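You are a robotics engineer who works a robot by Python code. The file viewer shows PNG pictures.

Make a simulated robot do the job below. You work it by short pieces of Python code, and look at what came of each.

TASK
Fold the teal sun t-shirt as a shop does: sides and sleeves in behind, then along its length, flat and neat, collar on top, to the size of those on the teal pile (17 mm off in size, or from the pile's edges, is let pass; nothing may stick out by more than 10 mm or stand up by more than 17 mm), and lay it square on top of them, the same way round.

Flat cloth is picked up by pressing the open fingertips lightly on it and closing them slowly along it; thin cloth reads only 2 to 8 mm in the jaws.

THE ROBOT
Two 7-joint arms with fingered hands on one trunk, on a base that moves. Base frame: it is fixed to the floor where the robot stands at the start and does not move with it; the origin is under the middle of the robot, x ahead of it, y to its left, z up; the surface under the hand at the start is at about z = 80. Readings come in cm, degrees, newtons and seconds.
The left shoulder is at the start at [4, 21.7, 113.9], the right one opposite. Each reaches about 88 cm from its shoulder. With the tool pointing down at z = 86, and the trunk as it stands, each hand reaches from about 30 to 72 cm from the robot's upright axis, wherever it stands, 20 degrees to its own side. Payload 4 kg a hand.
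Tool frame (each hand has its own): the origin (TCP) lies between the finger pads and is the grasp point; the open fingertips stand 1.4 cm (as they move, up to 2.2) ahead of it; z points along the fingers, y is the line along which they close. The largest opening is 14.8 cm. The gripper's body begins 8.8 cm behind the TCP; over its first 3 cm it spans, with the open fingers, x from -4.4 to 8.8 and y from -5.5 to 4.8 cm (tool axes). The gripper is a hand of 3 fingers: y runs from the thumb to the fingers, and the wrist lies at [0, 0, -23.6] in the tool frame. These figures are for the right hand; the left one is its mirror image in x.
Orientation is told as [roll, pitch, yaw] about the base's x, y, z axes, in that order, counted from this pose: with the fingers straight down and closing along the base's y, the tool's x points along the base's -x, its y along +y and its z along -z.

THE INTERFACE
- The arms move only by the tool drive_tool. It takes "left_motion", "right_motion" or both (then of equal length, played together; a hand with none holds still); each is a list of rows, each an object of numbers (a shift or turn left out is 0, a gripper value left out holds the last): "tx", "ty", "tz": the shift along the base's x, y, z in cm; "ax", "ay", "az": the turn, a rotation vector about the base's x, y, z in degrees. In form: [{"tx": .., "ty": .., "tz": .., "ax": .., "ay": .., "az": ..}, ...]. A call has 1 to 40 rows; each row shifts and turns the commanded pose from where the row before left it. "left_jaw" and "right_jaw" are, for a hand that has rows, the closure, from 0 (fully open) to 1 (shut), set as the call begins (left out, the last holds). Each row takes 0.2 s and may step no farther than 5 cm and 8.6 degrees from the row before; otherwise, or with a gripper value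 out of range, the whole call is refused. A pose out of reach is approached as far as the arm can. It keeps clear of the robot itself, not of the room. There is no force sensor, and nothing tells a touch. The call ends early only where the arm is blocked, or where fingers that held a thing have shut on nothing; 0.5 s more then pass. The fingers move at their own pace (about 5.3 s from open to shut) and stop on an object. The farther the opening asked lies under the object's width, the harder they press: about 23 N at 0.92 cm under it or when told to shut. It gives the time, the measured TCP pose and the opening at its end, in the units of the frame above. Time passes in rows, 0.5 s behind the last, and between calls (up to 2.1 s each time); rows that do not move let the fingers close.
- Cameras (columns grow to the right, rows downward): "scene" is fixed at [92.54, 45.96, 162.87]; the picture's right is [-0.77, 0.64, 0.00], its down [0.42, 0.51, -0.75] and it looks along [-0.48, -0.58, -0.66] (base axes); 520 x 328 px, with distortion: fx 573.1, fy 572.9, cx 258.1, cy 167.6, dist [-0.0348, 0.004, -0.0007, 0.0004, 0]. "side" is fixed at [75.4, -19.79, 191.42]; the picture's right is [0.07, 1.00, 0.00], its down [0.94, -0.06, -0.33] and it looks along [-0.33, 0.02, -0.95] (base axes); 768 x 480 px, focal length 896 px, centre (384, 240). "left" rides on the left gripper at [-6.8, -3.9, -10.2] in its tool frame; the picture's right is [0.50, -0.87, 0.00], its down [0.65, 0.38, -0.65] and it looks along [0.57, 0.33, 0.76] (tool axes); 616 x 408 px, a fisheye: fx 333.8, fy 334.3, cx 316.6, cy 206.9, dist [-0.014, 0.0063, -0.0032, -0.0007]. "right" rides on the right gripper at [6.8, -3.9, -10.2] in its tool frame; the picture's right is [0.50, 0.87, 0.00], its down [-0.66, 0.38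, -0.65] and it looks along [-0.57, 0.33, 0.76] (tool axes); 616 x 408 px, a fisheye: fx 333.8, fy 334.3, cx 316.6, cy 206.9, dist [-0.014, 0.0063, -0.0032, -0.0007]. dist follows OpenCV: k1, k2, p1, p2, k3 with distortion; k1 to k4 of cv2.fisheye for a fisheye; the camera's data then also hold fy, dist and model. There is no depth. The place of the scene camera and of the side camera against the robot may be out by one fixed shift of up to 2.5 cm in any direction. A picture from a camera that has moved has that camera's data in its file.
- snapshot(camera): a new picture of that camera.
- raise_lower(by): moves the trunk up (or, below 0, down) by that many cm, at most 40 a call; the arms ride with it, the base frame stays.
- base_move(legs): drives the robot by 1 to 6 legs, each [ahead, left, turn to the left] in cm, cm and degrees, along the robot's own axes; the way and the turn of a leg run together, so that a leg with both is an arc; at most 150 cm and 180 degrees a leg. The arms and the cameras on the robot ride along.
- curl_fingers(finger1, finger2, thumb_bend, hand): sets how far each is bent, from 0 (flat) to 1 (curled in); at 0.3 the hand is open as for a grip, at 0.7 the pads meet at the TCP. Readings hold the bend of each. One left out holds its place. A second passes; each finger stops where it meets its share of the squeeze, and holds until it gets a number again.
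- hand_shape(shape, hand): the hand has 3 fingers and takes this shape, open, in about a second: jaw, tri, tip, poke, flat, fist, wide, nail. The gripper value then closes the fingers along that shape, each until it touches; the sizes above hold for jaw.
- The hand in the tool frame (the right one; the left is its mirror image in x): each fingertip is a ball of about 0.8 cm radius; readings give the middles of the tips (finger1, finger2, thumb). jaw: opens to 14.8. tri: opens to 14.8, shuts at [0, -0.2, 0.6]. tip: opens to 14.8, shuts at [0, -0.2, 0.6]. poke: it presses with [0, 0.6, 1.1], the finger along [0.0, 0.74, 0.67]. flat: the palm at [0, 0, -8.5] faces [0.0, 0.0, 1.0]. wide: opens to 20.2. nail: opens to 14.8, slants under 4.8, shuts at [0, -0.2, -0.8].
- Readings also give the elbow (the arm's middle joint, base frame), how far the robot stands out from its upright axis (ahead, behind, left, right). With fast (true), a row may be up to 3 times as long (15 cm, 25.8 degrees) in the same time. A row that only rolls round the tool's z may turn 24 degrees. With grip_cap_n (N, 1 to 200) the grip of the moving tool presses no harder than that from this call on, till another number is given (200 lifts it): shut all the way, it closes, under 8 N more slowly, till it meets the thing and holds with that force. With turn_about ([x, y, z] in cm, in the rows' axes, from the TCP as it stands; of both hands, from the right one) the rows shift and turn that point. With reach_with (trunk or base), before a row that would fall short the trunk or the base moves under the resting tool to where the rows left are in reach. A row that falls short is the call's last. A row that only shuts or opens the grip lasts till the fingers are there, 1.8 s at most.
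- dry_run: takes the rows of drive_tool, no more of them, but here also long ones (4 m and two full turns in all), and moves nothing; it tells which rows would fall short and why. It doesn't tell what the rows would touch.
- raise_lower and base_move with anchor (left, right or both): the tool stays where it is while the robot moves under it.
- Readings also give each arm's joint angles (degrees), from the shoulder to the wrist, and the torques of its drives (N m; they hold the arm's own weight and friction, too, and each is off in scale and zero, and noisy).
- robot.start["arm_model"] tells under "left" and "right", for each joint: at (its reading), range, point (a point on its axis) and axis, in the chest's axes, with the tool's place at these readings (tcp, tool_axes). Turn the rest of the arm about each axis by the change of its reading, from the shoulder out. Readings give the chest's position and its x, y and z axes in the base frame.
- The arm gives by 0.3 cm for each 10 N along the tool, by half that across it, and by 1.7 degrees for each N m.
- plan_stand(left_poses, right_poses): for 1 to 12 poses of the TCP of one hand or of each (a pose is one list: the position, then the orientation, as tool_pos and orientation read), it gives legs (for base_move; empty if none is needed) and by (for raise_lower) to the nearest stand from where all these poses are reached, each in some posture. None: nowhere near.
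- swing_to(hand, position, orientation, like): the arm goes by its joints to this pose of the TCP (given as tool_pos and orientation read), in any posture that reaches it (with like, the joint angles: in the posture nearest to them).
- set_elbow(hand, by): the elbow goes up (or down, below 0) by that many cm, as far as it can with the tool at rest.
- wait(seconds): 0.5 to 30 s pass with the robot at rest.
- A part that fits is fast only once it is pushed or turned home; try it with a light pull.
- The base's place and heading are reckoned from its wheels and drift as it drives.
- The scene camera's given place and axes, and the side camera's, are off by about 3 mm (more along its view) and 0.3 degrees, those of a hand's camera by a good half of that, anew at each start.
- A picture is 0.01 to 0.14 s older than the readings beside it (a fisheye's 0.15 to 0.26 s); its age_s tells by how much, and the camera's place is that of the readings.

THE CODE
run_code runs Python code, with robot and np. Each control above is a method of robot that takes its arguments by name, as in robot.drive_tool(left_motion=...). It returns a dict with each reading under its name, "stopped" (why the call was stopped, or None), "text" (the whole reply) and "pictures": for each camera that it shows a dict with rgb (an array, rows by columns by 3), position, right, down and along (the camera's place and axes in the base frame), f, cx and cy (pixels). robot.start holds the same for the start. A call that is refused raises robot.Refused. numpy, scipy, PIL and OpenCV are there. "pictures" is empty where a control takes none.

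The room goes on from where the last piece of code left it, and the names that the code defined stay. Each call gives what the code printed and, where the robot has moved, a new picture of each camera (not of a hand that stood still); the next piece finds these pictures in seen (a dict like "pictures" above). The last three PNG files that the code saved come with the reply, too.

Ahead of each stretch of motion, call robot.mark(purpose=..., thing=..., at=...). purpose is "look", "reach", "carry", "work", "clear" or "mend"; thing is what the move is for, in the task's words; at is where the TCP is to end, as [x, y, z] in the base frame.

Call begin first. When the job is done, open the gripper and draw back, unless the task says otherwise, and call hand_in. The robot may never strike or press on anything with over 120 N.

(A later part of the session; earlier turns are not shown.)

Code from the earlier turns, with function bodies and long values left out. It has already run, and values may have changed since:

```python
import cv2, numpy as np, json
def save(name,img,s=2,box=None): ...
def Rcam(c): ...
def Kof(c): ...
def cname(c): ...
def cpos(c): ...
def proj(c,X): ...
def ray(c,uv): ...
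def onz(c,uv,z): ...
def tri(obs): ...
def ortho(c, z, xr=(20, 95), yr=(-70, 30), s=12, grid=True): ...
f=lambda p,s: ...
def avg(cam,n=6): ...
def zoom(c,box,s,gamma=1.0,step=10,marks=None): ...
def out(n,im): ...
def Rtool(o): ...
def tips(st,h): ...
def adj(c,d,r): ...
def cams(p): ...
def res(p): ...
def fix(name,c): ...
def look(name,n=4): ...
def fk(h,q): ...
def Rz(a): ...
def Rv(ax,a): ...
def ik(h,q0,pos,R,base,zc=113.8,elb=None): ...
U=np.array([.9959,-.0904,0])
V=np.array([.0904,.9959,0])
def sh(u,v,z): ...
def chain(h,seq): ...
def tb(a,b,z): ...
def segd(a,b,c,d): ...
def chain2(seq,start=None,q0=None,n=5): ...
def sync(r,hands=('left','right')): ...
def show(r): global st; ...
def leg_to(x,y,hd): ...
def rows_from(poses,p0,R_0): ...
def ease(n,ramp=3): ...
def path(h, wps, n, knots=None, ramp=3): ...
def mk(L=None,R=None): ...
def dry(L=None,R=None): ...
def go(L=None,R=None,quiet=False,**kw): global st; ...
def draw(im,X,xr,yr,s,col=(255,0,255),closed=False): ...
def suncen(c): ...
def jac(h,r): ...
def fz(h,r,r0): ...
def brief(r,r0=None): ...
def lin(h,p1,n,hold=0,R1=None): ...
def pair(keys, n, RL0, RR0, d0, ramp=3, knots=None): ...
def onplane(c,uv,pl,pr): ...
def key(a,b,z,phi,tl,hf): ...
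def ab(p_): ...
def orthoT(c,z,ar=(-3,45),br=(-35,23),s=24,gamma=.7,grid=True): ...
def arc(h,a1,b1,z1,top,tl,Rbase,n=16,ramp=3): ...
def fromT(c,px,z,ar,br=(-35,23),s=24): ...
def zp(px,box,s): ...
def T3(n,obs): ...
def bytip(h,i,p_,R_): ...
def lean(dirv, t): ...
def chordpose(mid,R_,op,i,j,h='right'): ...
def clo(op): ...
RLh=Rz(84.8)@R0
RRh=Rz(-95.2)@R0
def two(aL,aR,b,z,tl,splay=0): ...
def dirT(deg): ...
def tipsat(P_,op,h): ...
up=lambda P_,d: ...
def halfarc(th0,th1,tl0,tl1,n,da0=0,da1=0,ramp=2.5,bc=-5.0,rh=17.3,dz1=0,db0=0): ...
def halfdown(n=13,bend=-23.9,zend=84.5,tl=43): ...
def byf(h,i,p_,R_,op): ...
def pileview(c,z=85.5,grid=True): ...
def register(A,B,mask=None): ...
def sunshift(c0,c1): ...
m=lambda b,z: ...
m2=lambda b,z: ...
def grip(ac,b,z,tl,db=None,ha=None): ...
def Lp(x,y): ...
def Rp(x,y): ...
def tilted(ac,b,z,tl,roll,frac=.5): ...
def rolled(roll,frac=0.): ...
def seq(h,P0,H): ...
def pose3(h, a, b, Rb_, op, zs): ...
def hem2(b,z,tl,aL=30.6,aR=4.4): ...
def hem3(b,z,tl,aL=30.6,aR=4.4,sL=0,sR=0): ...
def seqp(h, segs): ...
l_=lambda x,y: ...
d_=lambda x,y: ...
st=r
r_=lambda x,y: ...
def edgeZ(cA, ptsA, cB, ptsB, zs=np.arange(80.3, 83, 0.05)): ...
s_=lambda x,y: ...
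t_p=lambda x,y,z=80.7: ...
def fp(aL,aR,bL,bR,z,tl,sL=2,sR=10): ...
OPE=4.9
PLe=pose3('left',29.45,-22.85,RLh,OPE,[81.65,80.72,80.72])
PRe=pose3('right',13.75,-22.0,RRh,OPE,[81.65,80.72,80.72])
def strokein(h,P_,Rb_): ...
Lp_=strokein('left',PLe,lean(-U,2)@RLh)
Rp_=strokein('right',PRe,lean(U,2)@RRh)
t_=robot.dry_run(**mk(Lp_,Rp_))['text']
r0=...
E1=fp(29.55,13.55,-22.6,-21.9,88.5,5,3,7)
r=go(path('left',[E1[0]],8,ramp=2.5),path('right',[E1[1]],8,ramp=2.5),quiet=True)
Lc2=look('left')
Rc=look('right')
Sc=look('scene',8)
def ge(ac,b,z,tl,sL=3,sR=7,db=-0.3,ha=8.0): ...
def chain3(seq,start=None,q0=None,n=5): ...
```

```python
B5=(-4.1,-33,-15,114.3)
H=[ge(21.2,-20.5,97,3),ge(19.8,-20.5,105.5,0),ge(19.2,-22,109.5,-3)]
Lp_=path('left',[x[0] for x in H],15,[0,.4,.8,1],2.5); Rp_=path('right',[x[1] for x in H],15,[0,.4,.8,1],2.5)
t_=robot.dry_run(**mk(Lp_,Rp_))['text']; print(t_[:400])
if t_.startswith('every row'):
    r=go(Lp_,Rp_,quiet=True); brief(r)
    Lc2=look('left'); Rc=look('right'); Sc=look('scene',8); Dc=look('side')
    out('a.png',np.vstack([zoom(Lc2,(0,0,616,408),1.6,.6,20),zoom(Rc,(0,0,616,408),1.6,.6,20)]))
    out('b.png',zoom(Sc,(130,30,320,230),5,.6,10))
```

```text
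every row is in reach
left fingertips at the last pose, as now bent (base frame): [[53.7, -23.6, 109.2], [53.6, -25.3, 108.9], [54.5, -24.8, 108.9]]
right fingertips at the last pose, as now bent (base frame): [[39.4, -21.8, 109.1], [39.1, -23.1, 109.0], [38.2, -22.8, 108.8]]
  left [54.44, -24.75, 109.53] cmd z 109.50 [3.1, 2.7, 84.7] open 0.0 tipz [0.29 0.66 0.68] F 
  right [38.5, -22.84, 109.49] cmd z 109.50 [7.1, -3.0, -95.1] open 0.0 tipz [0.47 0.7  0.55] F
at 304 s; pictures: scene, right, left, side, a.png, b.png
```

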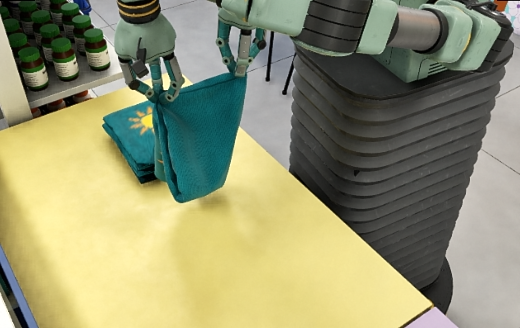

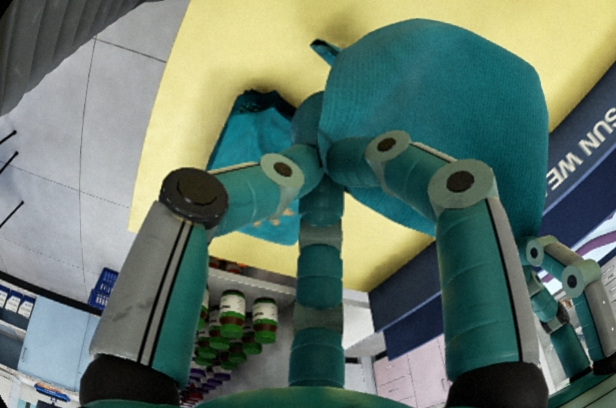

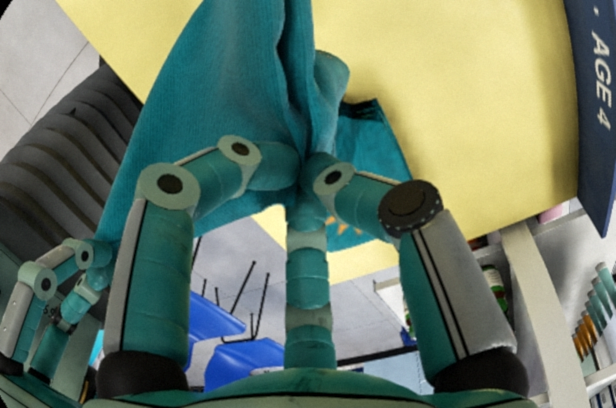

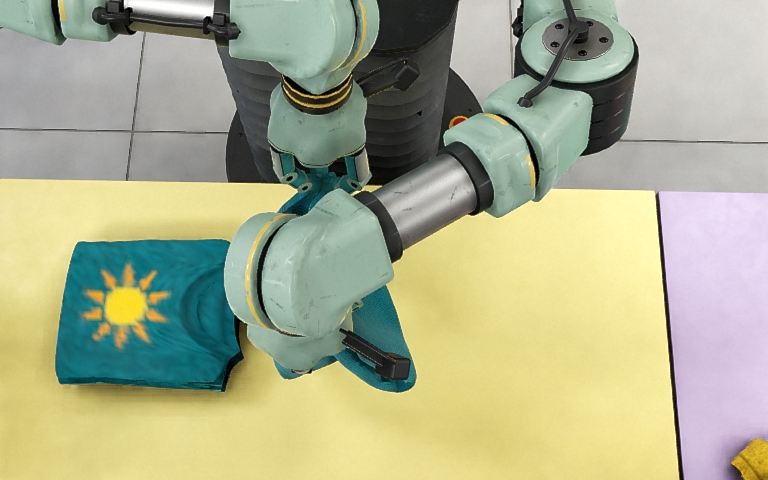

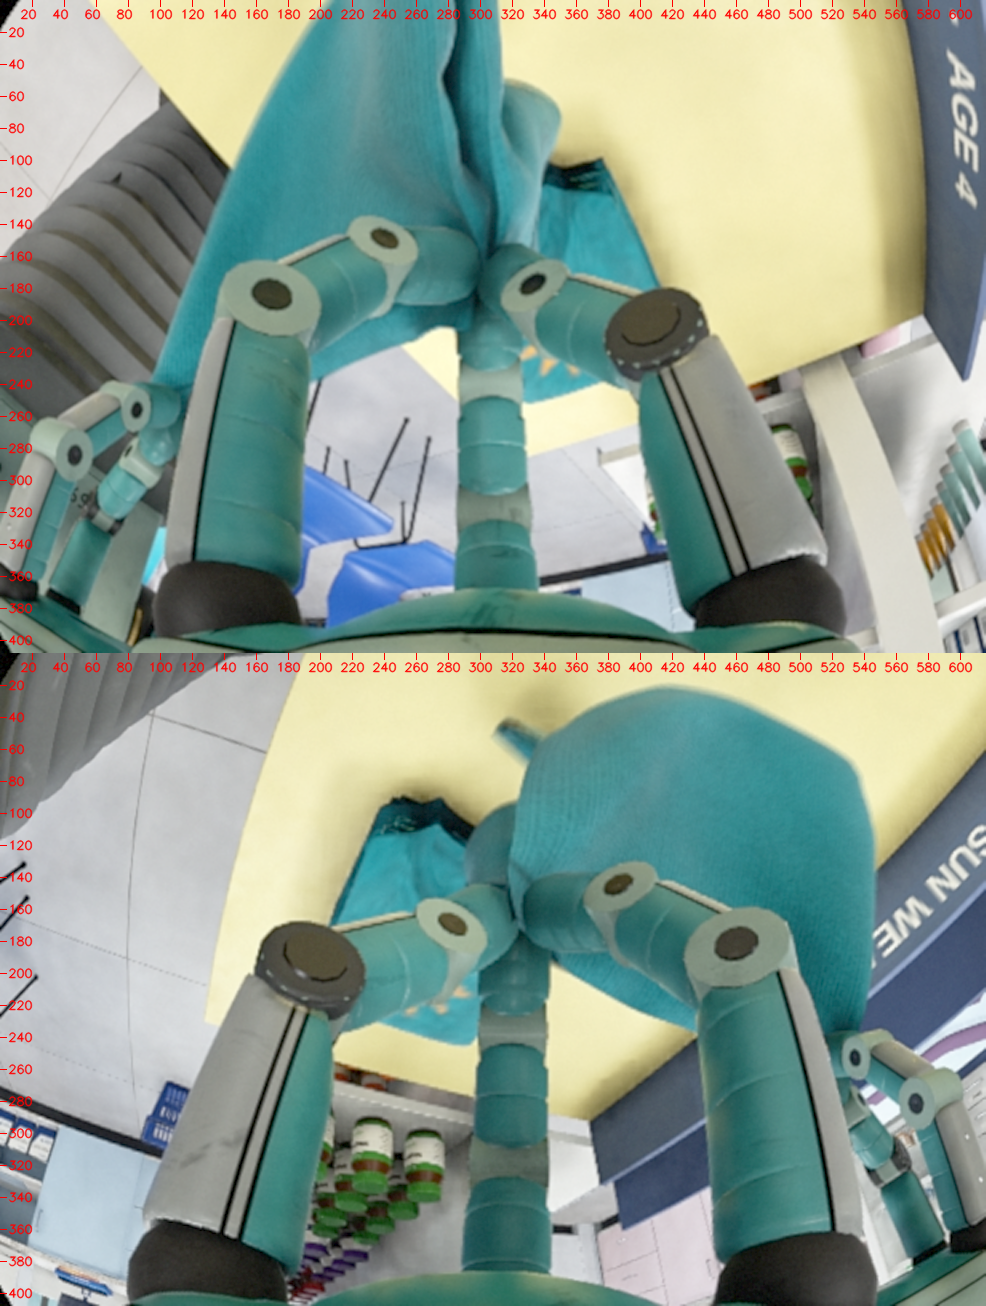

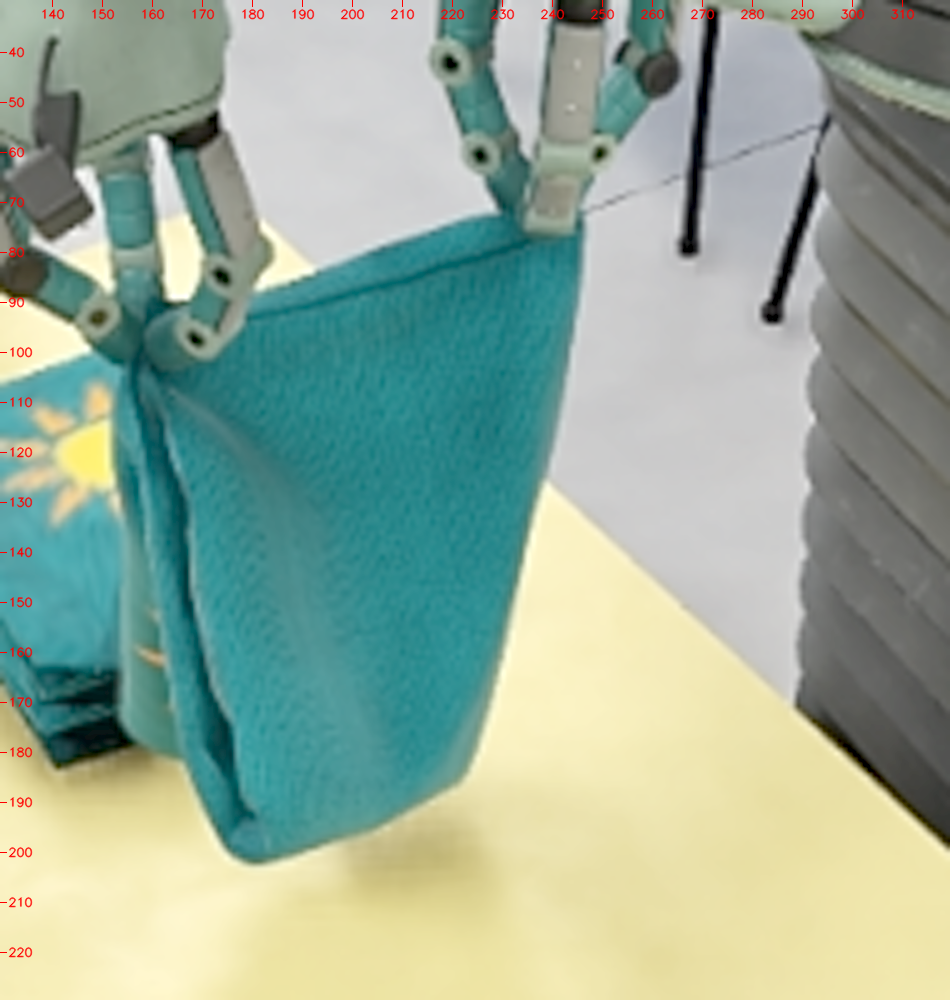

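```python
Lc2=look('left',6); Rc=look('right',6); Sc=look('scene',10); Dc=look('side')
out('a.png',np.vstack([zoom(Rc,(240,0,460,180),4.5,.55,20),zoom(Lc2,(200,0,420,180),4.5,.55,20)]))
out('b.png',zoom(Dc,(230,170,440,410),4.5,.6,10))
out('c.png',zoom(Sc,(135,60,265,225),6.5,.6,10))
print(st['right_fingertips'],st['right_opening'])
```

```text
[[1.15, 0.7, 0.47], [-0.18, 0.55, 0.7], [-0.05, -0.35, 0.55]] 0.0
at 304 s; pictures: a.png, b.png, c.png
```

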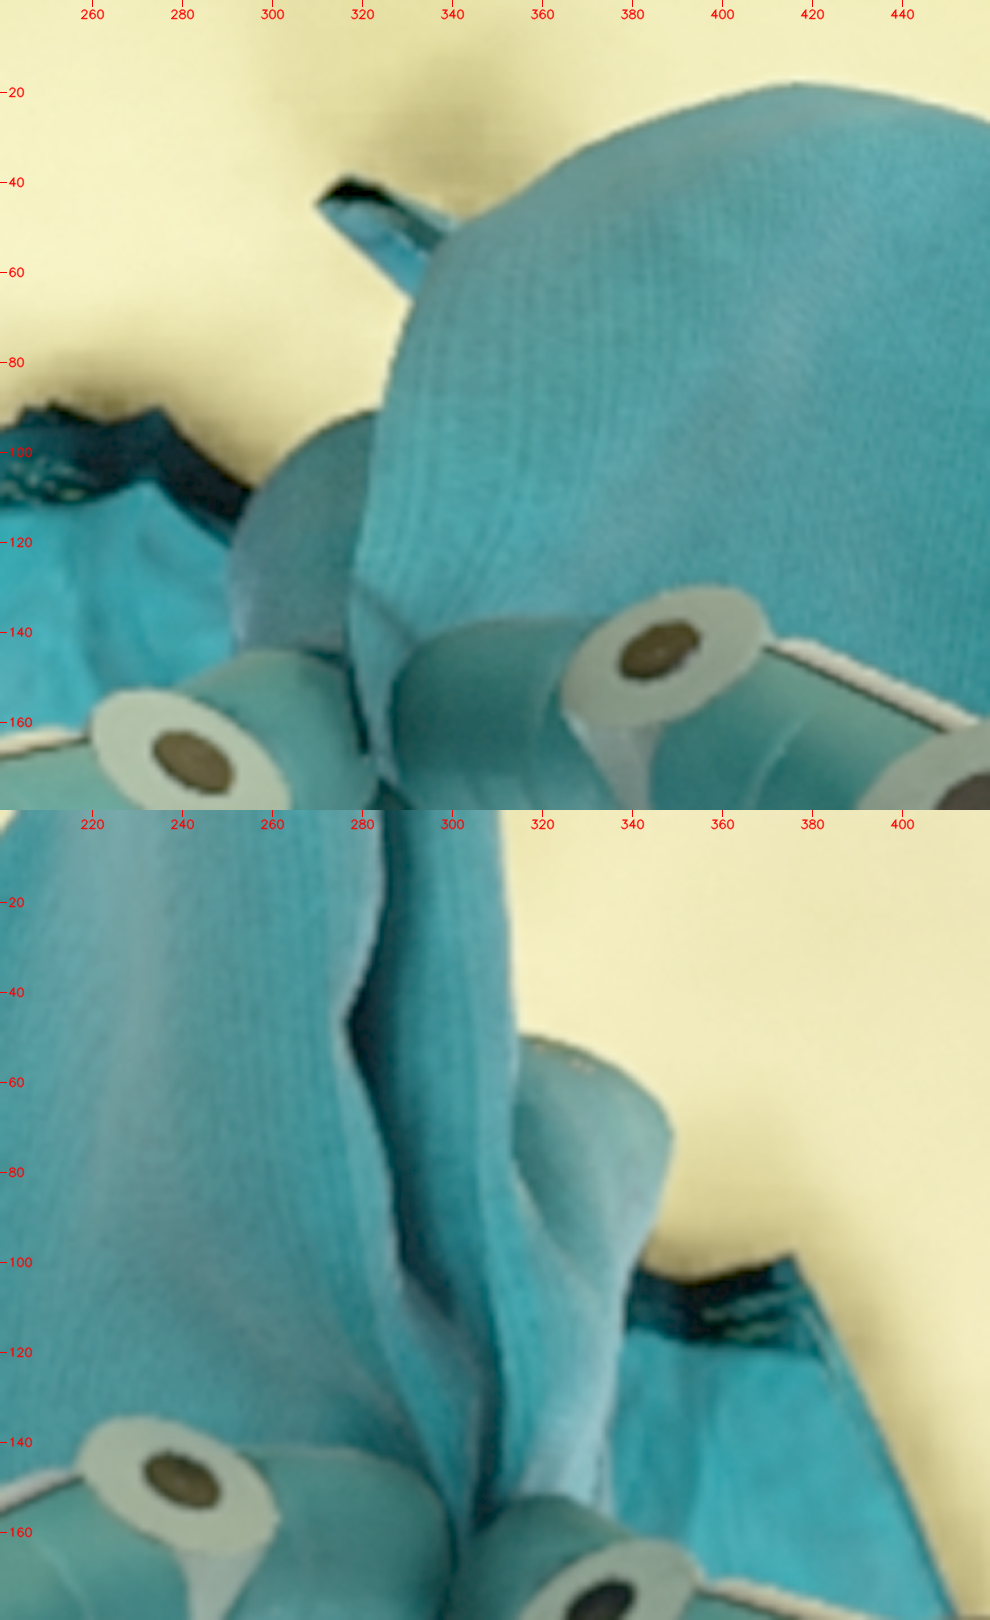

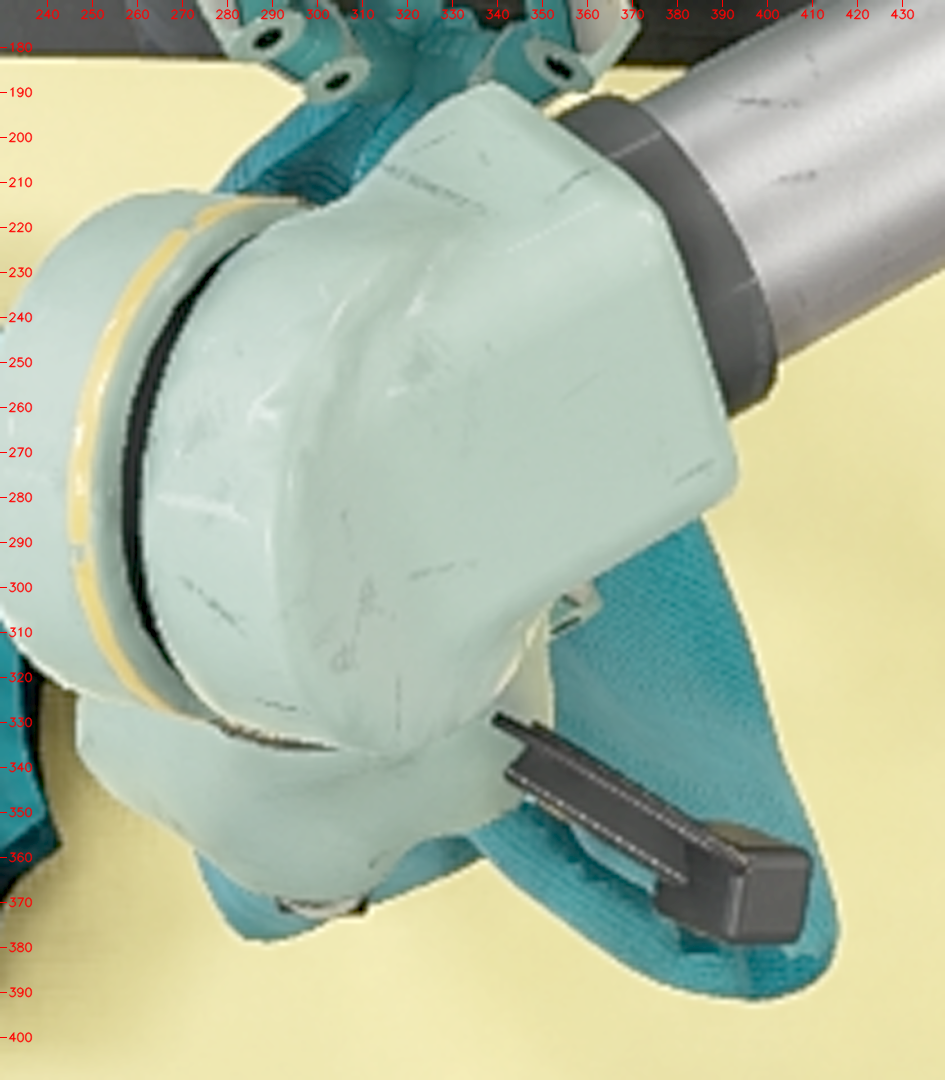

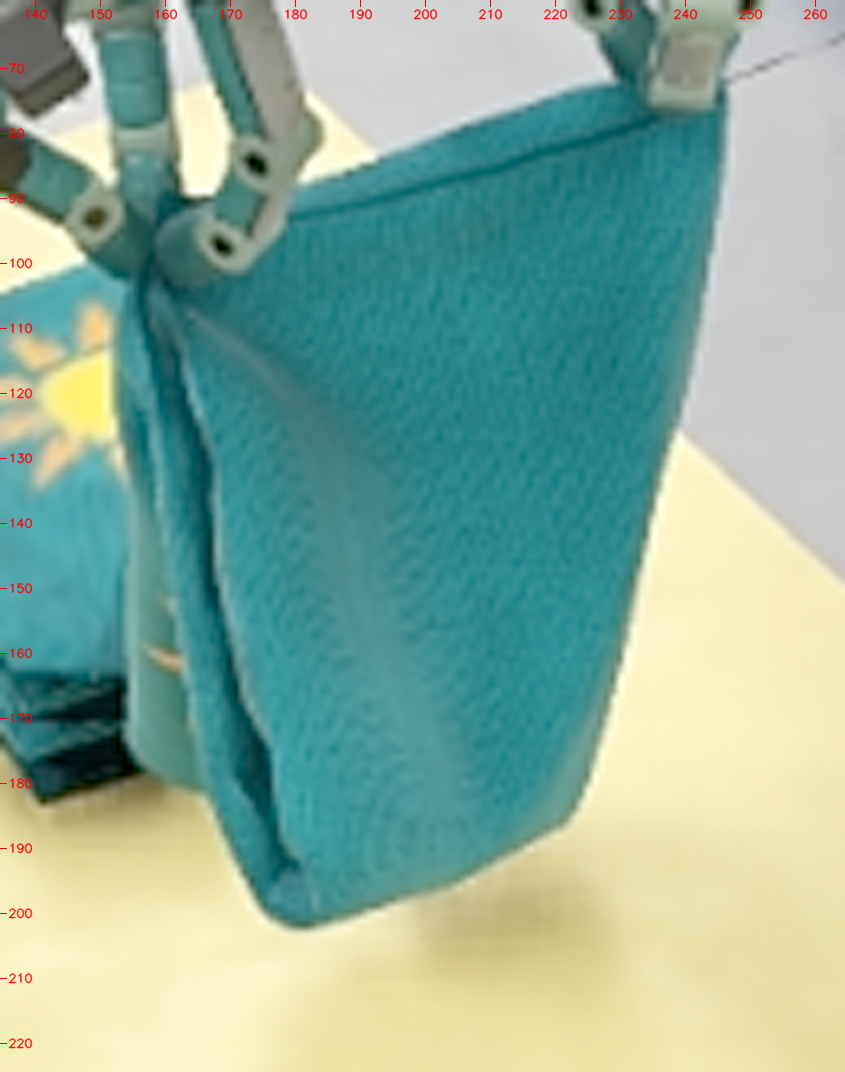

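```python
B6=(-1.0,0.8,-12.2,114.3); print(ab(np.array([B6[0],B6[1],0])),ab(np.array([-2.75,-18.28,0])))
chain3([('now',*ge(20.5,0,103.5,-3),B6),('mid',*ge(21,8,96,-8),B6),('end',*ge(21,14,83.3,-10),B6)])
B6=(-0.5,2.5,-8,114.3); print(ab(np.array([B6[0],B6[1],0])))
chain3([('now',*ge(20.5,2,103.5,-3),B6),('mid',*ge(21,8,96,-8),B6),('end',*ge(21,14,83.3,-18),B6)])
B6=(-0.3,2.0,-2,114.3); print(ab(np.array([B6[0],B6[1],0])))
chain3([('now',*ge(20.5,3,103.5,-5),B6),('mid',*ge(21,8,96,-12),B6),('end',*ge(21,14,83.3,-22),B6)])
```

```text
[-30.3   -1.95   0.  ] [-30.32 -21.11   0.  ]
now    | l q[ 110.   15. -106.   64.  -98.  108.   19.] e0.0 elb[ 11.  22. 126.] r58 | r q[ 112.    2.  -93.   96. -109.  106. -127.] e0.0 elb[  5. -26. 128.] r48 gap 14
mid    | l q[ 105.   29. -110.   75.  -94.   93.   21.] e0.0 elb[ 10.  30. 122.] r55 | r q[ 106.  -15. -100.   82. -113.  105. -126.] e0.0 elb[  6. -16. 124.] r53 gap 14
end    | l q[  94.   36. -114.   76.  -92.   77.   19.] e0.0 elb[ 10.  34. 116.] r54 | r q[  77.  -23.  -90.   69. -153.  121. -138.] e1.1 elb[  4. -11. 107.] r57 gap 15
[-29.95  -0.21   0.  ]
now    | l q[ 110.    9. -106.   59.  -97.  109.   15.] e0.0 elb[ 10.  22. 126.] r59 | r q[ 112.    6.  -93.  100. -109.  107. -124.] e0.0 elb[  7. -24. 128.] r46 gap 14
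mid    | l q[ 104.   20. -109.   70.  -92.   93.   19.] e0.0 elb[ 10.  30. 122.] r56 | r q[ 106.   -8. -100.   90. -113.  105. -121.] e0.0 elb[  8. -16. 124.] r50 gap 13
end    | l q[  93.   31. -113.   72.  -83.   72.   14.] e0.0 elb[  9.  36. 115.] r56 | r q[  76.  -23.  -91.   66. -162.  134. -146.] e0.3 elb[  5.  -6. 107.] r58 gap 13
[-29.71  -0.69   0.  ]
now    | l q[ 109.    3. -106.   53.  -95.  108.    9.] e0.0 elb[  8.  22. 126.] r60 | r q[ 112.    9.  -94.  102. -110.  110. -120.] e0.0 elb[  9. -23. 128.] r46 gap 12
mid    | l q[ 103.   14. -109.   63.  -87.   91.   13.] e0.0 elb[  8.  29. 122.] r58 | r q[ 106.   -4. -101.   92. -115.  110. -120.] e0.0 elb[ 10. -14. 124.] r50 gap 12
end    | l q[  91.   23. -114.   64.  -75.   72.    5.] e0.0 elb[  7.  35. 114.] r58 | r q[  90.  -23. -111.   65. -125.  113. -128.] e0.0 elb[  7.  -3. 114.] r58 gap 11
at 304 s; pictures: none, as the robot has not moved
```

```python
show(st)
cs=look('scene',3); cd=look('side',3)
out('a.png',zoom(cs,(60,20,460,328),2.5)); out('b.png',zoom(cd,(0,0,768,480),1.5))
```

```text
t 302.9 stopped None base [-2.75, -18.27, -12.2] chest z 114.42
  left [54.44, -24.75, 109.53] [3.1, 2.7, 84.7] cmd [ 54.42 -24.67 109.5 ] open 0.0 bend [0.68, 0.7, 0.7]
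    q [112.9, 10.9, -97.9, 59.6, -106.4, 120.9, 14.5] tq [12.63, 1.06, 9.35, -2.66, 0.33, -0.02, -0.15] elb [39.29, -1.2, 128.3]
    tips [[-1.25, 0.86, 0.29], [0.53, 0.66, 0.66], [0.03, -0.09, 0.68]] z [109.23 108.93 108.85]
  right [38.5, -22.84, 109.49] [7.1, -3.0, -95.1] cmd [ 38.54 -22.62 109.5 ] open 0.0 bend [0.68, 0.71, 0.7]
    q [119.4, 6.4, -90.6, 98.7, -104.1, 110.4, -131.2] tq [14.8, 1.97, 5.43, -1.82, 0.02, 0.03, -0.28] elb [27.4, -48.1, 132.5]
    tips [[1.15, 0.7, 0.47], [-0.18, 0.55, 0.7], [-0.05, -0.35, 0.55]] z [109.05 108.87 108.9 ]
at 304 s; pictures: a.png, b.png
```

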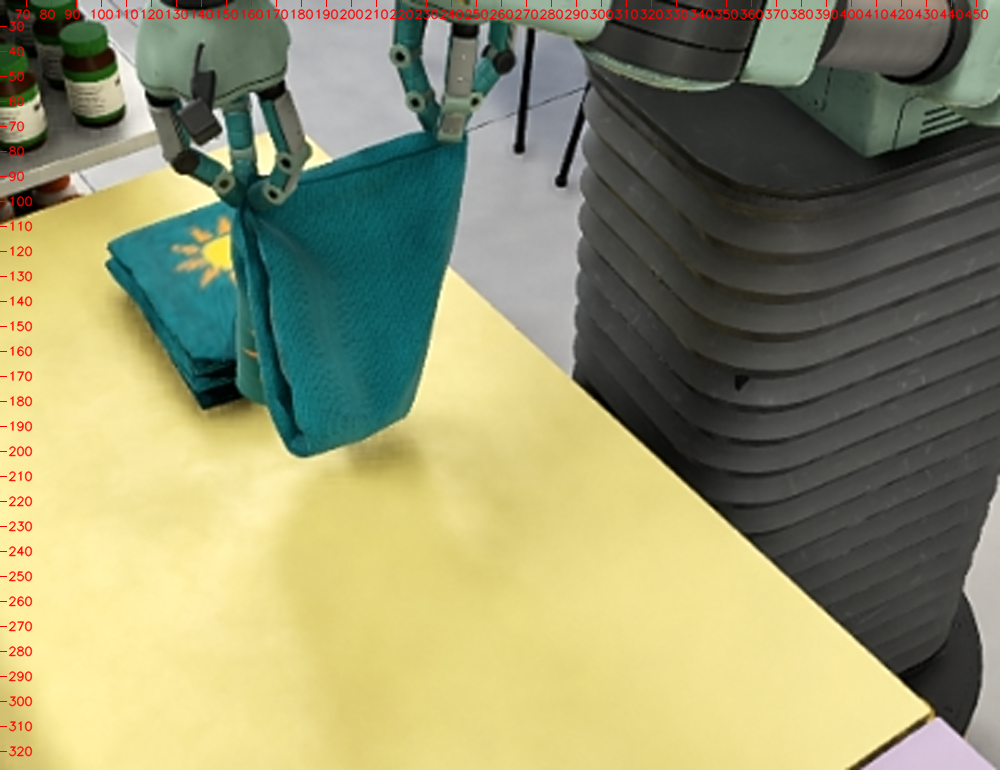

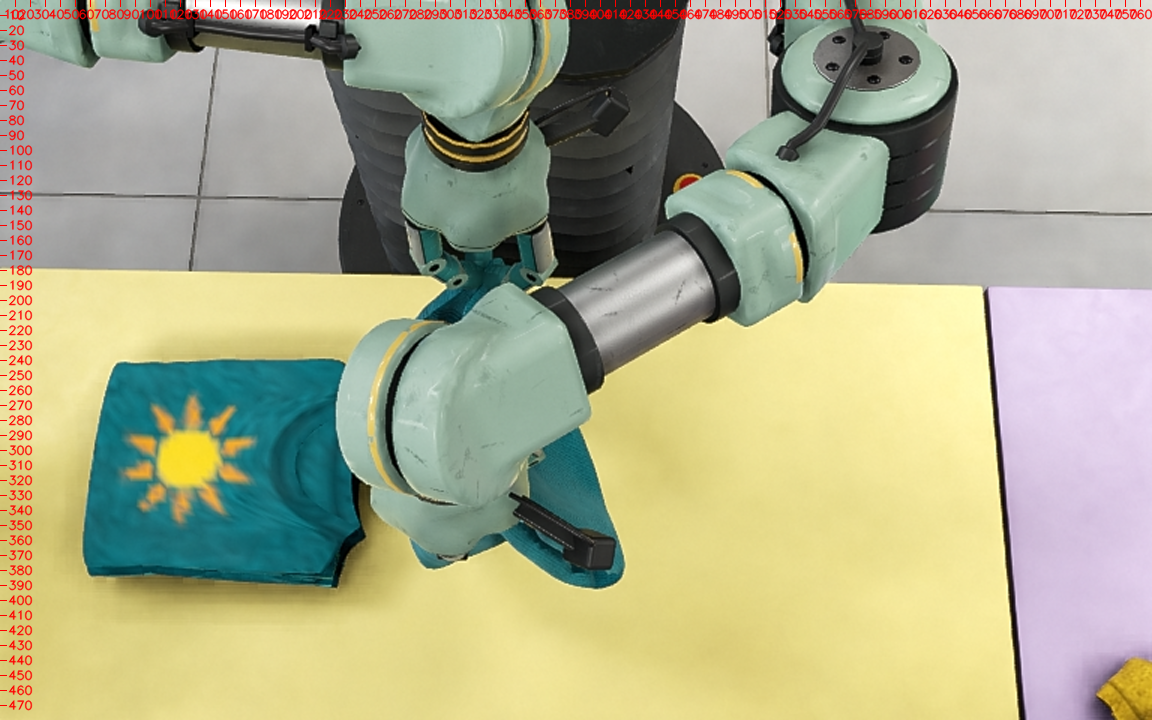

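```python
cl=look('left',2); cr=look('right',2)
out('a.png',zoom(cl,(0,0,616,408),1.8,.7,0)); out('b.png',zoom(cr,(0,0,616,408),1.8,.7,0))
print(U,V, tb(0,0,0))
print([k for k in st.keys()])
```

```text
[ 1.   -0.09  0.  ] [0.09 1.   0.  ] [29.35  0.    0.  ]
['stopped', 'text', 'time', 'left_tool_pos', 'left_orientation', 'left_opening', 'left_shape', 'left_bend', 'left_fingertips', 'left_joint angles', 'left_joint torques', 'left_elbow', 'right_tool_pos', 'right_orientation', 'right_opening', 'right_shape', 'right_bend', 'right_fingertips', 'right_joint angles', 'right_joint torques', 'right_elbow', "left joints allow a turn about the tool's z of", "right joints allow a turn about the tool's z of", 'trunk travel left (down, up)', 'robot x, y, heading', 'stands out', 'chest position', 'chest axes', 'pictures']
at 304 s; pictures: a.png, b.png
```

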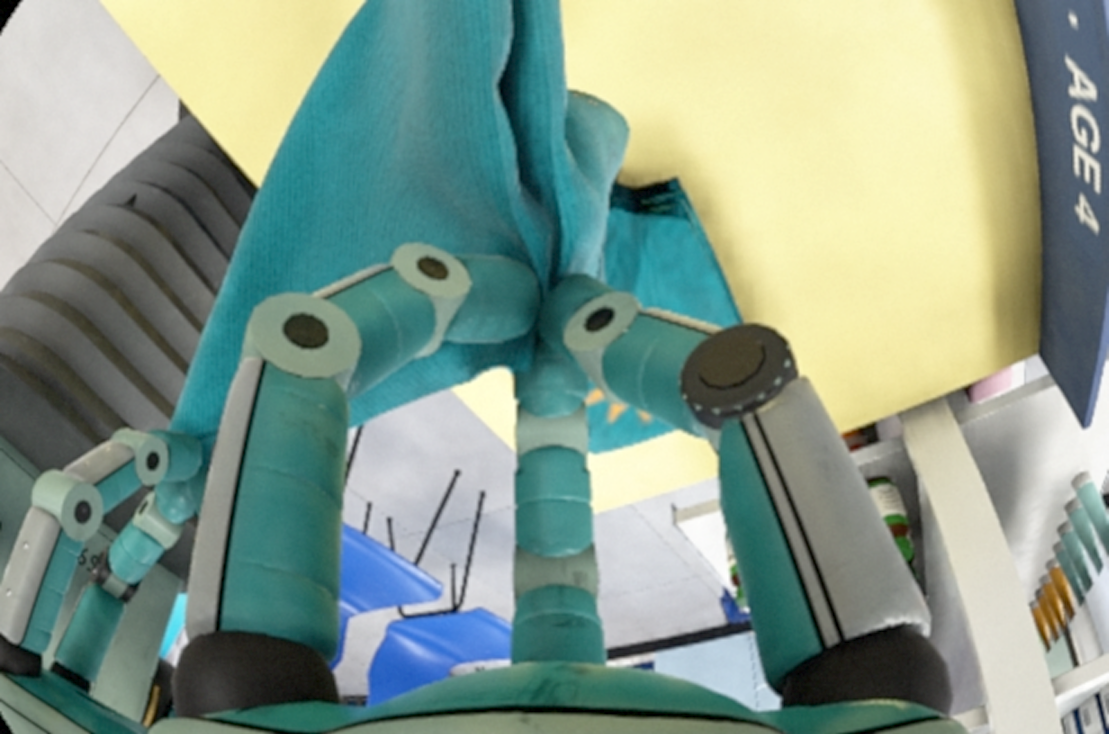

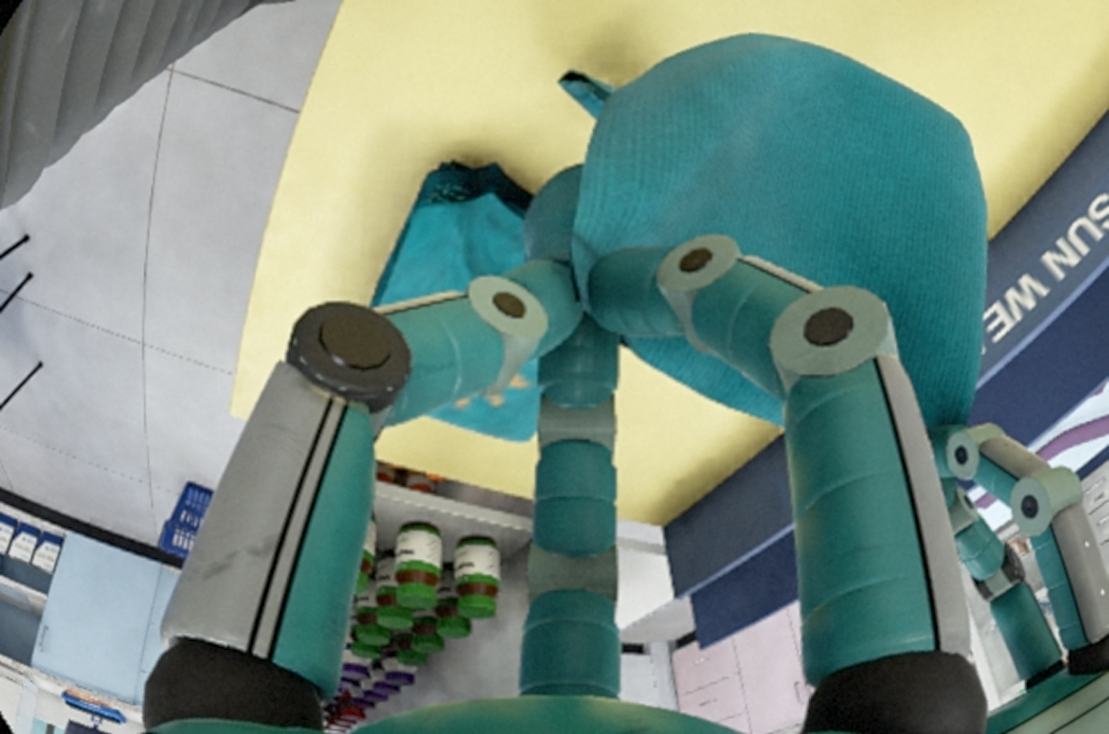

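```python
B4n=(-2.75,-18.27,-12.2,114.4)
for Bx in [(-0.3,0,2.9),(0.0,3,3),(0.2,6,0),(0.2,6,5),(0.5,9,0)]:
    print('stand',Bx,ab([Bx[0],Bx[1],0]).round(1))
    b=(*Bx,114.4)
    chain3([('s1',*ge(20,-15,104,-4),B4n),('s2',*ge(20.5,-7,101.5,-6),B4n),('anch',*ge(20.5,-7,101.5,-6),b),('m1',*ge(21,4,96,-14),b),('m2',*ge(21,11,90,-22),b),('end',*ge(21,16,84.3,-30),b)])
print(robot.start['arm_model']['right'])
```

```text
stand (-0.3, 0, 2.9) [-29.5  -2.7   0. ]
s1     | l q[ 111.   22. -106.   70.  -98.  107.   18.] e0.0 elb[ 10.   7. 126.] r56 | r q[ 113.   -5.  -93.   90. -109.  108. -128.] e0.0 elb[  5. -41. 128.] r50 gap 14
s2     | l q[ 111.   32. -110.   76.  -96.  102.   14.] e0.0 elb[  9.  13. 125.] r55 | r q[ 111.  -20.  -96.   73. -109.  108. -131.] e0.0 elb[  4. -32. 126.] r56 gap 13
anch   | l q[ 104.  -20. -107.   25.  -95.  113.   -1.] e0.0 elb[  6.   9. 122.] r64 | r q[ 112.   26.  -97.  118. -113.  110. -117.] e0.0 elb[ 11. -32. 127.] r39 gap 10
m1     | l q[ 102.    5. -109.   55.  -84.   91.    9.] e0.0 elb[  7.  25. 121.] r60 | r q[ 106.    3. -102.   99. -116.  112. -117.] e0.0 elb[ 12. -17. 124.] r47 gap 11
m2     | l q[  97.   16. -113.   59.  -74.   80.    2.] e0.0 elb[  6.  32. 118.] r59 | r q[ 100.  -15. -109.   76. -118.  116. -124.] e0.0 elb[ 10.  -7. 120.] r55 gap 9
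end    | l q[  90.   21. -115.   53.  -63.   77.  -13.] e0.0 elb[  5.  35. 113.] r60 | r q[  79.  -23.  -95.   58. -164.  145. -152.] e1.7 elb[  7.  -2. 108.] r59 gap 9
stand (0.0, 3, 3) [-29.5   0.3   0. ]
s1     | l q[ 111.   22. -106.   70.  -98.  107.   18.] e0.0 elb[ 10.   7. 126.] r56 | r q[ 113.   -5.  -93.   90. -109.  108. -128.] e0.0 elb[  5. -41. 128.] r50 gap 14
s2     | l q[ 111.   32. -110.   76.  -96.  102.   14.] e0.0 elb[  9.  13. 125.] r55 | r q[ 111.  -20.  -96.   73. -109.  108. -131.] e0.0 elb[  4. -32. 126.] r56 gap 13
anch   | l q[ 101.  -23.  -90.   22. -115.  117.   -1.] e0.7 elb[  5.  10. 121.] r64 | r q[ 113.   31.  -98.  122. -113.  110. -119.] e0.0 elb[ 10. -32. 127.] r37 gap 10
m1     | l q[ 100.    1. -104.   52.  -89.   94.   11.] e0.0 elb[  7.  25. 120.] r60 | r q[ 106.    8. -102.  104. -117.  112. -116.] e0.0 elb[ 13. -17. 124.] r45 gap 11
m2     | l q[  96.   13. -111.   59.  -75.   80.    5.] e0.0 elb[  6.  33. 117.] r59 | r q[ 100.  -10. -109.   84. -119.  115. -121.] e0.0 elb[ 11.  -7. 120.] r52 gap 10
end    | l q[  90.   18. -115.   55.  -64.   74.   -9.] e0.0 elb[  5.  36. 113.] r60 | r q[  85.  -23. -105.   58. -145.  135. -142.] e0.0 elb[  7.   1. 111.] r59 gap 9
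stand (0.2, 6, 0) [-29.6   3.3   0. ]
s1     | l q[ 111.   22. -106.   70.  -98.  107.   18.] e0.0 elb[ 10.   7. 126.] r56 | r q[ 113.   -5.  -93.   90. -109.  108. -128.] e0.0 elb[  5. -41. 128.] r50 gap 14
s2     | l q[ 111.   32. -110.   76.  -96.  102.   14.] e0.0 elb[  9.  13. 125.] r55 | r q[ 111.  -20.  -96.   73. -109.  108. -131.] e0.0 elb[  4. -32. 126.] r56 gap 13
anch   | l q[ 101.  -23.  -90.   22. -115.  116.    2.] e0.9 elb[  6.  11. 121.] r64 | r q[ 113.   32.  -99.  122. -113.  109. -123.] e0.0 elb[  8. -32. 127.] r37 gap 11
m1     | l q[ 100.    2. -104.   54.  -89.   93.   15.] e0.0 elb[  9.  27. 120.] r60 | r q[ 106.    9. -102.  106. -118.  112. -118.] e0.0 elb[ 12. -17. 124.] r44 gap 12
m2     | l q[  97.   14. -111.   63.  -76.   77.   11.] e0.0 elb[  8.  35. 118.] r58 | r q[ 101.   -8. -109.   88. -120.  114. -121.] e0.0 elb[ 11.  -7. 120.] r51 gap 11
end    | l q[  91.   21. -115.   61.  -64.   70.   -2.] e0.0 elb[  6.  39. 114.] r59 | r q[  91.  -23. -114.   65. -126.  122. -133.] e0.0 elb[  7.   2. 114.] r58 gap 10
stand (0.2, 6, 5) [-29.6   3.3   0. ]
s1     | l q[ 111.   22. -106.   70.  -98.  107.   18.] e0.0 elb[ 10.   7. 126.] r56 | r q[ 113.   -5.  -93.   90. -109.  108. -128.] e0.0 elb[  5. -41. 128.] r50 gap 14
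s2     | l q[ 111.   32. -110.   76.  -96.  102.   14.] e0.0 elb[  9.  13. 125.] r55 | r q[ 111.  -20.  -96.   73. -109.  108. -131.] e0.0 elb[  4. -32. 126.] r56 gap 13
anch   | l q[ 101.  -23.  -90.   30. -111.  111.    8.] e2.4 elb[  5.  14. 121.] r64 | r q[ 115.   38. -100.  126. -113.  110. -120.] e0.0 elb[  9. -32. 127.] r36 gap 12
m1     | l q[  99.   -7. -104.   43.  -89.   96.    8.] e0.0 elb[  7.  24. 120.] r62 | r q[ 106.   15. -102.  111. -118.  113. -114.] e0.0 elb[ 13. -17. 124.] r42 gap 10
m2     | l q[  96.    6. -111.   54.  -75.   81.    5.] e0.0 elb[  6.  33. 117.] r60 | r q[ 101.   -3. -109.   93. -120.  114. -117.] e0.0 elb[ 13.  -6. 120.] r49 gap 10
end    | l q[  90.   12. -115.   52.  -63.   74.   -8.] e0.0 elb[  5.  37. 113.] r61 | r q[  93.  -17. -116.   70. -122.  119. -127.] e0.0 elb[  9.   2. 115.] r56 gap 9
stand (0.5, 9, 0) [-29.5   6.4   0. ]
s1     | l q[ 111.   22. -106.   70.  -98.  107.   18.] e0.0 elb[ 10.   7. 126.] r56 | r q[ 113.   -5.  -93.   90. -109.  108. -128.] e0.0 elb[  5. -41. 128.] r50 gap 14
s2     | l q[ 111.   32. -110.   76.  -96.  102.   14.] e0.0 elb[  9.  13. 125.] r55 | r q[ 111.  -20.  -96.   73. -109.  108. -131.] e0.0 elb[  4. -32. 126.] r56 gap 13
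anch   | l q[ 101.  -23.  -90.   26. -112.  113.    8.] e1.9 elb[  6.  14. 121.] r64 | r q[ 114.   37. -100.  124. -113.  109. -126.] e0.0 elb[  6. -32. 127.] r36 gap 12
m1     | l q[ 100.   -3. -104.   49.  -89.   93.   15.] e0.0 elb[  9.  27. 120.] r61 | r q[ 107.   14. -102.  111. -119.  112. -118.] e0.0 elb[ 12. -17. 124.] r42 gap 12
m2     | l q[  96.   11. -111.   61.  -76.   76.   13.] e0.0 elb[  8.  36. 118.] r58 | r q[ 101.   -4. -109.   94. -121.  114. -119.] e0.0 elb[ 12.  -6. 121.] r49 gap 12
end    | l q[  91.   18. -115.   61.  -64.   68.    2.] e0.0 elb[  7.  40. 114.] r59 | r q[  93.  -18. -115.   73. -124.  119. -128.] e0.0 elb[  9.   2. 115.] r55 gap 11
{'at': [94.73, 55.63, -68.58, 126.73, -125.42, 138.74, 111.36], 'range': [[-66.0, 170.0], [-23.0, 147.0], [-147.0, 147.0], [2.0, 144.0], [-164.0, 164.0], [-164.0, 164.0], [-172.0, 172.0]], 'point': [[3.5, -14.51, 0.12], [3.5, -21.52, 0.12], [9.66, -30.57, 0.67], [26.24, -50.09, 3.24], [31.16, -42.99, 6.93], [35.91, -25.71, 12.87], [35.97, -25.71, 7.37]], 'axis': [[0.0, -1.0, 0.0012], [0.0868, -0.0012, -0.9962], [0.5624, -0.8254, 0.05], [-0.3811, -0.2051, 0.9015], [0.2518, 0.9152, 0.3147], [-0.3106, 0.8055, -0.5047], [0.0104, -0.0016, -0.9999]], 'slides': [False, False, False, False, False, False, False], 'tcp': [36.16, -25.74, -10.69], 'tool_axes': [[-0.9999, -0.0005, -0.0104], [-0.0005, 1.0, -0.0016], [0.0104, -0.0016, -0.9999]]}
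at 304 s; pictures: none, as the robot has not moved
```

```python
b=(0.15,5,0,114.4)
chain3([('s1',*ge(20,-15,104,-4),B4n),('s2',*ge(20.5,-4,102,-6),B4n),('anch',*ge(20.5,-4,102,-6),b),('m1',*ge(21,5,96.5,-13),b),('m2',*ge(21,12,90.5,-20),b),('end',*ge(21,17,84.0,-27),b)])
W=[ge(19.6,-18.5,105,-4),ge(20.1,-12,102.8,-5),ge(20.5,-4,102,-6)]
L=path('left',[w[0] for w in W],20,[0,.3,.62,1],3); R=path('right',[w[1] for w in W],20,[0,.3,.62,1],3)
dry(L,R)
```

```text
s1     | l q[ 111.   22. -106.   70.  -98.  107.   18.] e0.0 elb[ 10.   7. 126.] r56 | r q[ 113.   -5.  -93.   90. -109.  108. -128.] e0.0 elb[  5. -41. 128.] r50 gap 14
s2     | l q[ 113.   36. -111.   76.  -96.  103.   11.] e0.0 elb[  8.  15. 126.] r55 | r q[ 108.  -23.  -90.   68. -118.  115. -135.] e0.8 elb[  4. -30. 125.] r57 gap 13
anch   | l q[ 105.  -18. -107.   27.  -94.  112.    2.] e0.0 elb[  6.  13. 122.] r64 | r q[ 111.   26.  -96.  118. -113.  111. -121.] e0.0 elb[  9. -29. 127.] r39 gap 10
m1     | l q[ 103.    4. -109.   56.  -84.   91.   14.] e0.0 elb[  8.  27. 122.] r60 | r q[ 106.    7. -101.  104. -117.  112. -118.] e0.0 elb[ 12. -17. 124.] r45 gap 12
m2     | l q[  98.   16. -112.   64.  -77.   79.   10.] e0.0 elb[  7.  35. 119.] r58 | r q[ 101.  -10. -107.   85. -119.  113. -121.] e0.0 elb[ 10.  -6. 120.] r52 gap 11
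end    | l q[  91.   22. -115.   61.  -68.   71.   -2.] e0.0 elb[  6.  38. 114.] r59 | r q[  87.  -23. -107.   62. -137.  127. -137.] e0.0 elb[  7.   1. 112.] r58 gap 10
right hand would fall short: row 19 (row 19: joint 2 at its end (1 is at the shoulder); short by 0.6 cm and 1.0 degrees; no clear posture reaches the last pose from here; it does with the base 0.0 cm ahead and 10.0 to the left; it does with the tool turned by [30.0, -2.0, 4.0] degrees about the base axes; with reach_with the robot looks for a place from which the rows are in reach)
left fingertips at the last pose, as now bent (base frame): [[56.6, -5.8, 101.6], [56.5, -7.5, 101.4], [57.4, -7.1, 101.4]]
right fingertips at the last pose, as now bent (base frame): [[42.3, -4.0, 101.6], [42.0, -5.3, 101.4], [41.1, -5.0, 101.3]]
at 304 s; pictures: scene, side
```

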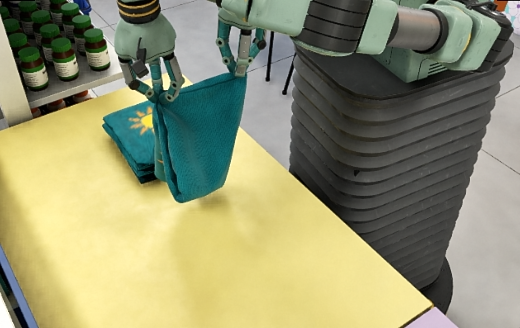

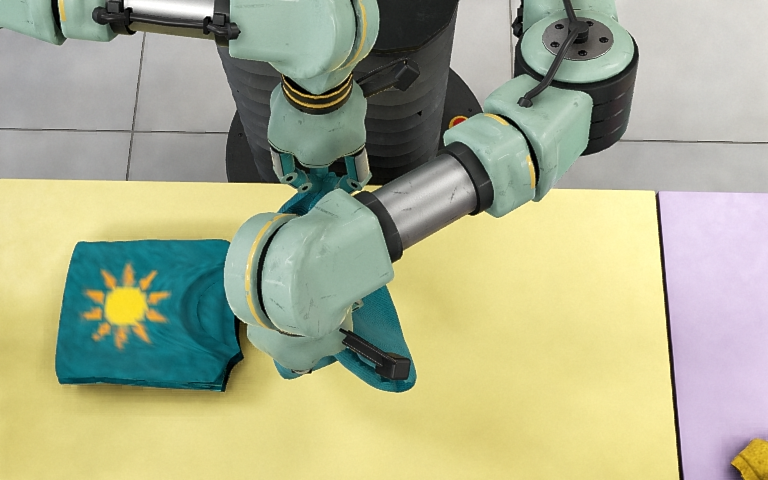

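```python
W=[ge(19.6,-19,105.2,-3),ge(20.1,-13,103,-2),ge(20.5,-5.5,102.2,-1)]
L=path('left',[w[0] for w in W],20,[0,.3,.62,1],3); R=path('right',[w[1] for w in W],20,[0,.3,.62,1],3)
d=robot.dry_run(**mk(L,R))['text']; print(d[:300])
if 'short' not in d.split('\n')[0] or 'no row' in d[:100]:
    robot.mark(purpose='mend',thing='teal sun t-shirt: lay it back on the table, sun side up',at=[round(float(x),1) for x in W[-1][1][0]])
    r=go(L,R)
    cs=look('scene',2); cr=look('right',1)
    out('a.png',zoom(cs,(60,20,460,328),2.5)); out('b.png',zoom(cr,(0,0,616,408),1.8,.7,0))
```

```text
every row is in reach
left fingertips at the last pose, as now bent (base frame): [[56.5, -7.2, 102.0], [56.4, -8.9, 101.6], [57.3, -8.5, 101.6]]
right fingertips at the last pose, as now bent (base frame): [[42.2, -5.4, 101.9], [41.9, -6.7, 101.6], [41.0, -6.4, 101.5]]
t 309.4 stopped None base [-2.75, -18.27, -12.2] chest z 114.38
  left [57.2, -8.52, 102.23] [3.0, 0.9, 84.7] cmd [ 57.21  -8.35 102.2 ] open 0.0 bend [0.68, 0.7, 0.7]
    q [107.8, 32.9, -100.1, 76.2, -111.5, 115.9, 10.8] tq [11.43, -2.64, 10.42, -2.14, 0.27, 0.1, -0.14] elb [39.3, 12.5, 123.8]
    tips [[-1.25, 0.86, 0.29], [0.53, 0.66, 0.66], [0.03, -0.09, 0.68]] z [101.97 101.61 101.55]
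  right [41.35, -6.38, 102.13] [7.0, -1.3, -95.2] cmd [ 41.33  -6.31 102.2 ] open 0.0 bend [0.68, 0.71, 0.7]
    q [111.4, -19.0, -93.0, 74.0, -108.2, 105.0, -127.9] tq [14.01, 4.77, 5.49, -1.15, 0.03, -0.05, -0.22] elb [30.1, -32.6, 126.5]
    tips [[1.15, 0.7, 0.47], [-0.18, 0.55, 0.7], [-0.05, -0.35, 0.55]] z [101.72 101.51 101.54]
at 310 s; pictures: scene, right, left, side, a.png, b.png
```

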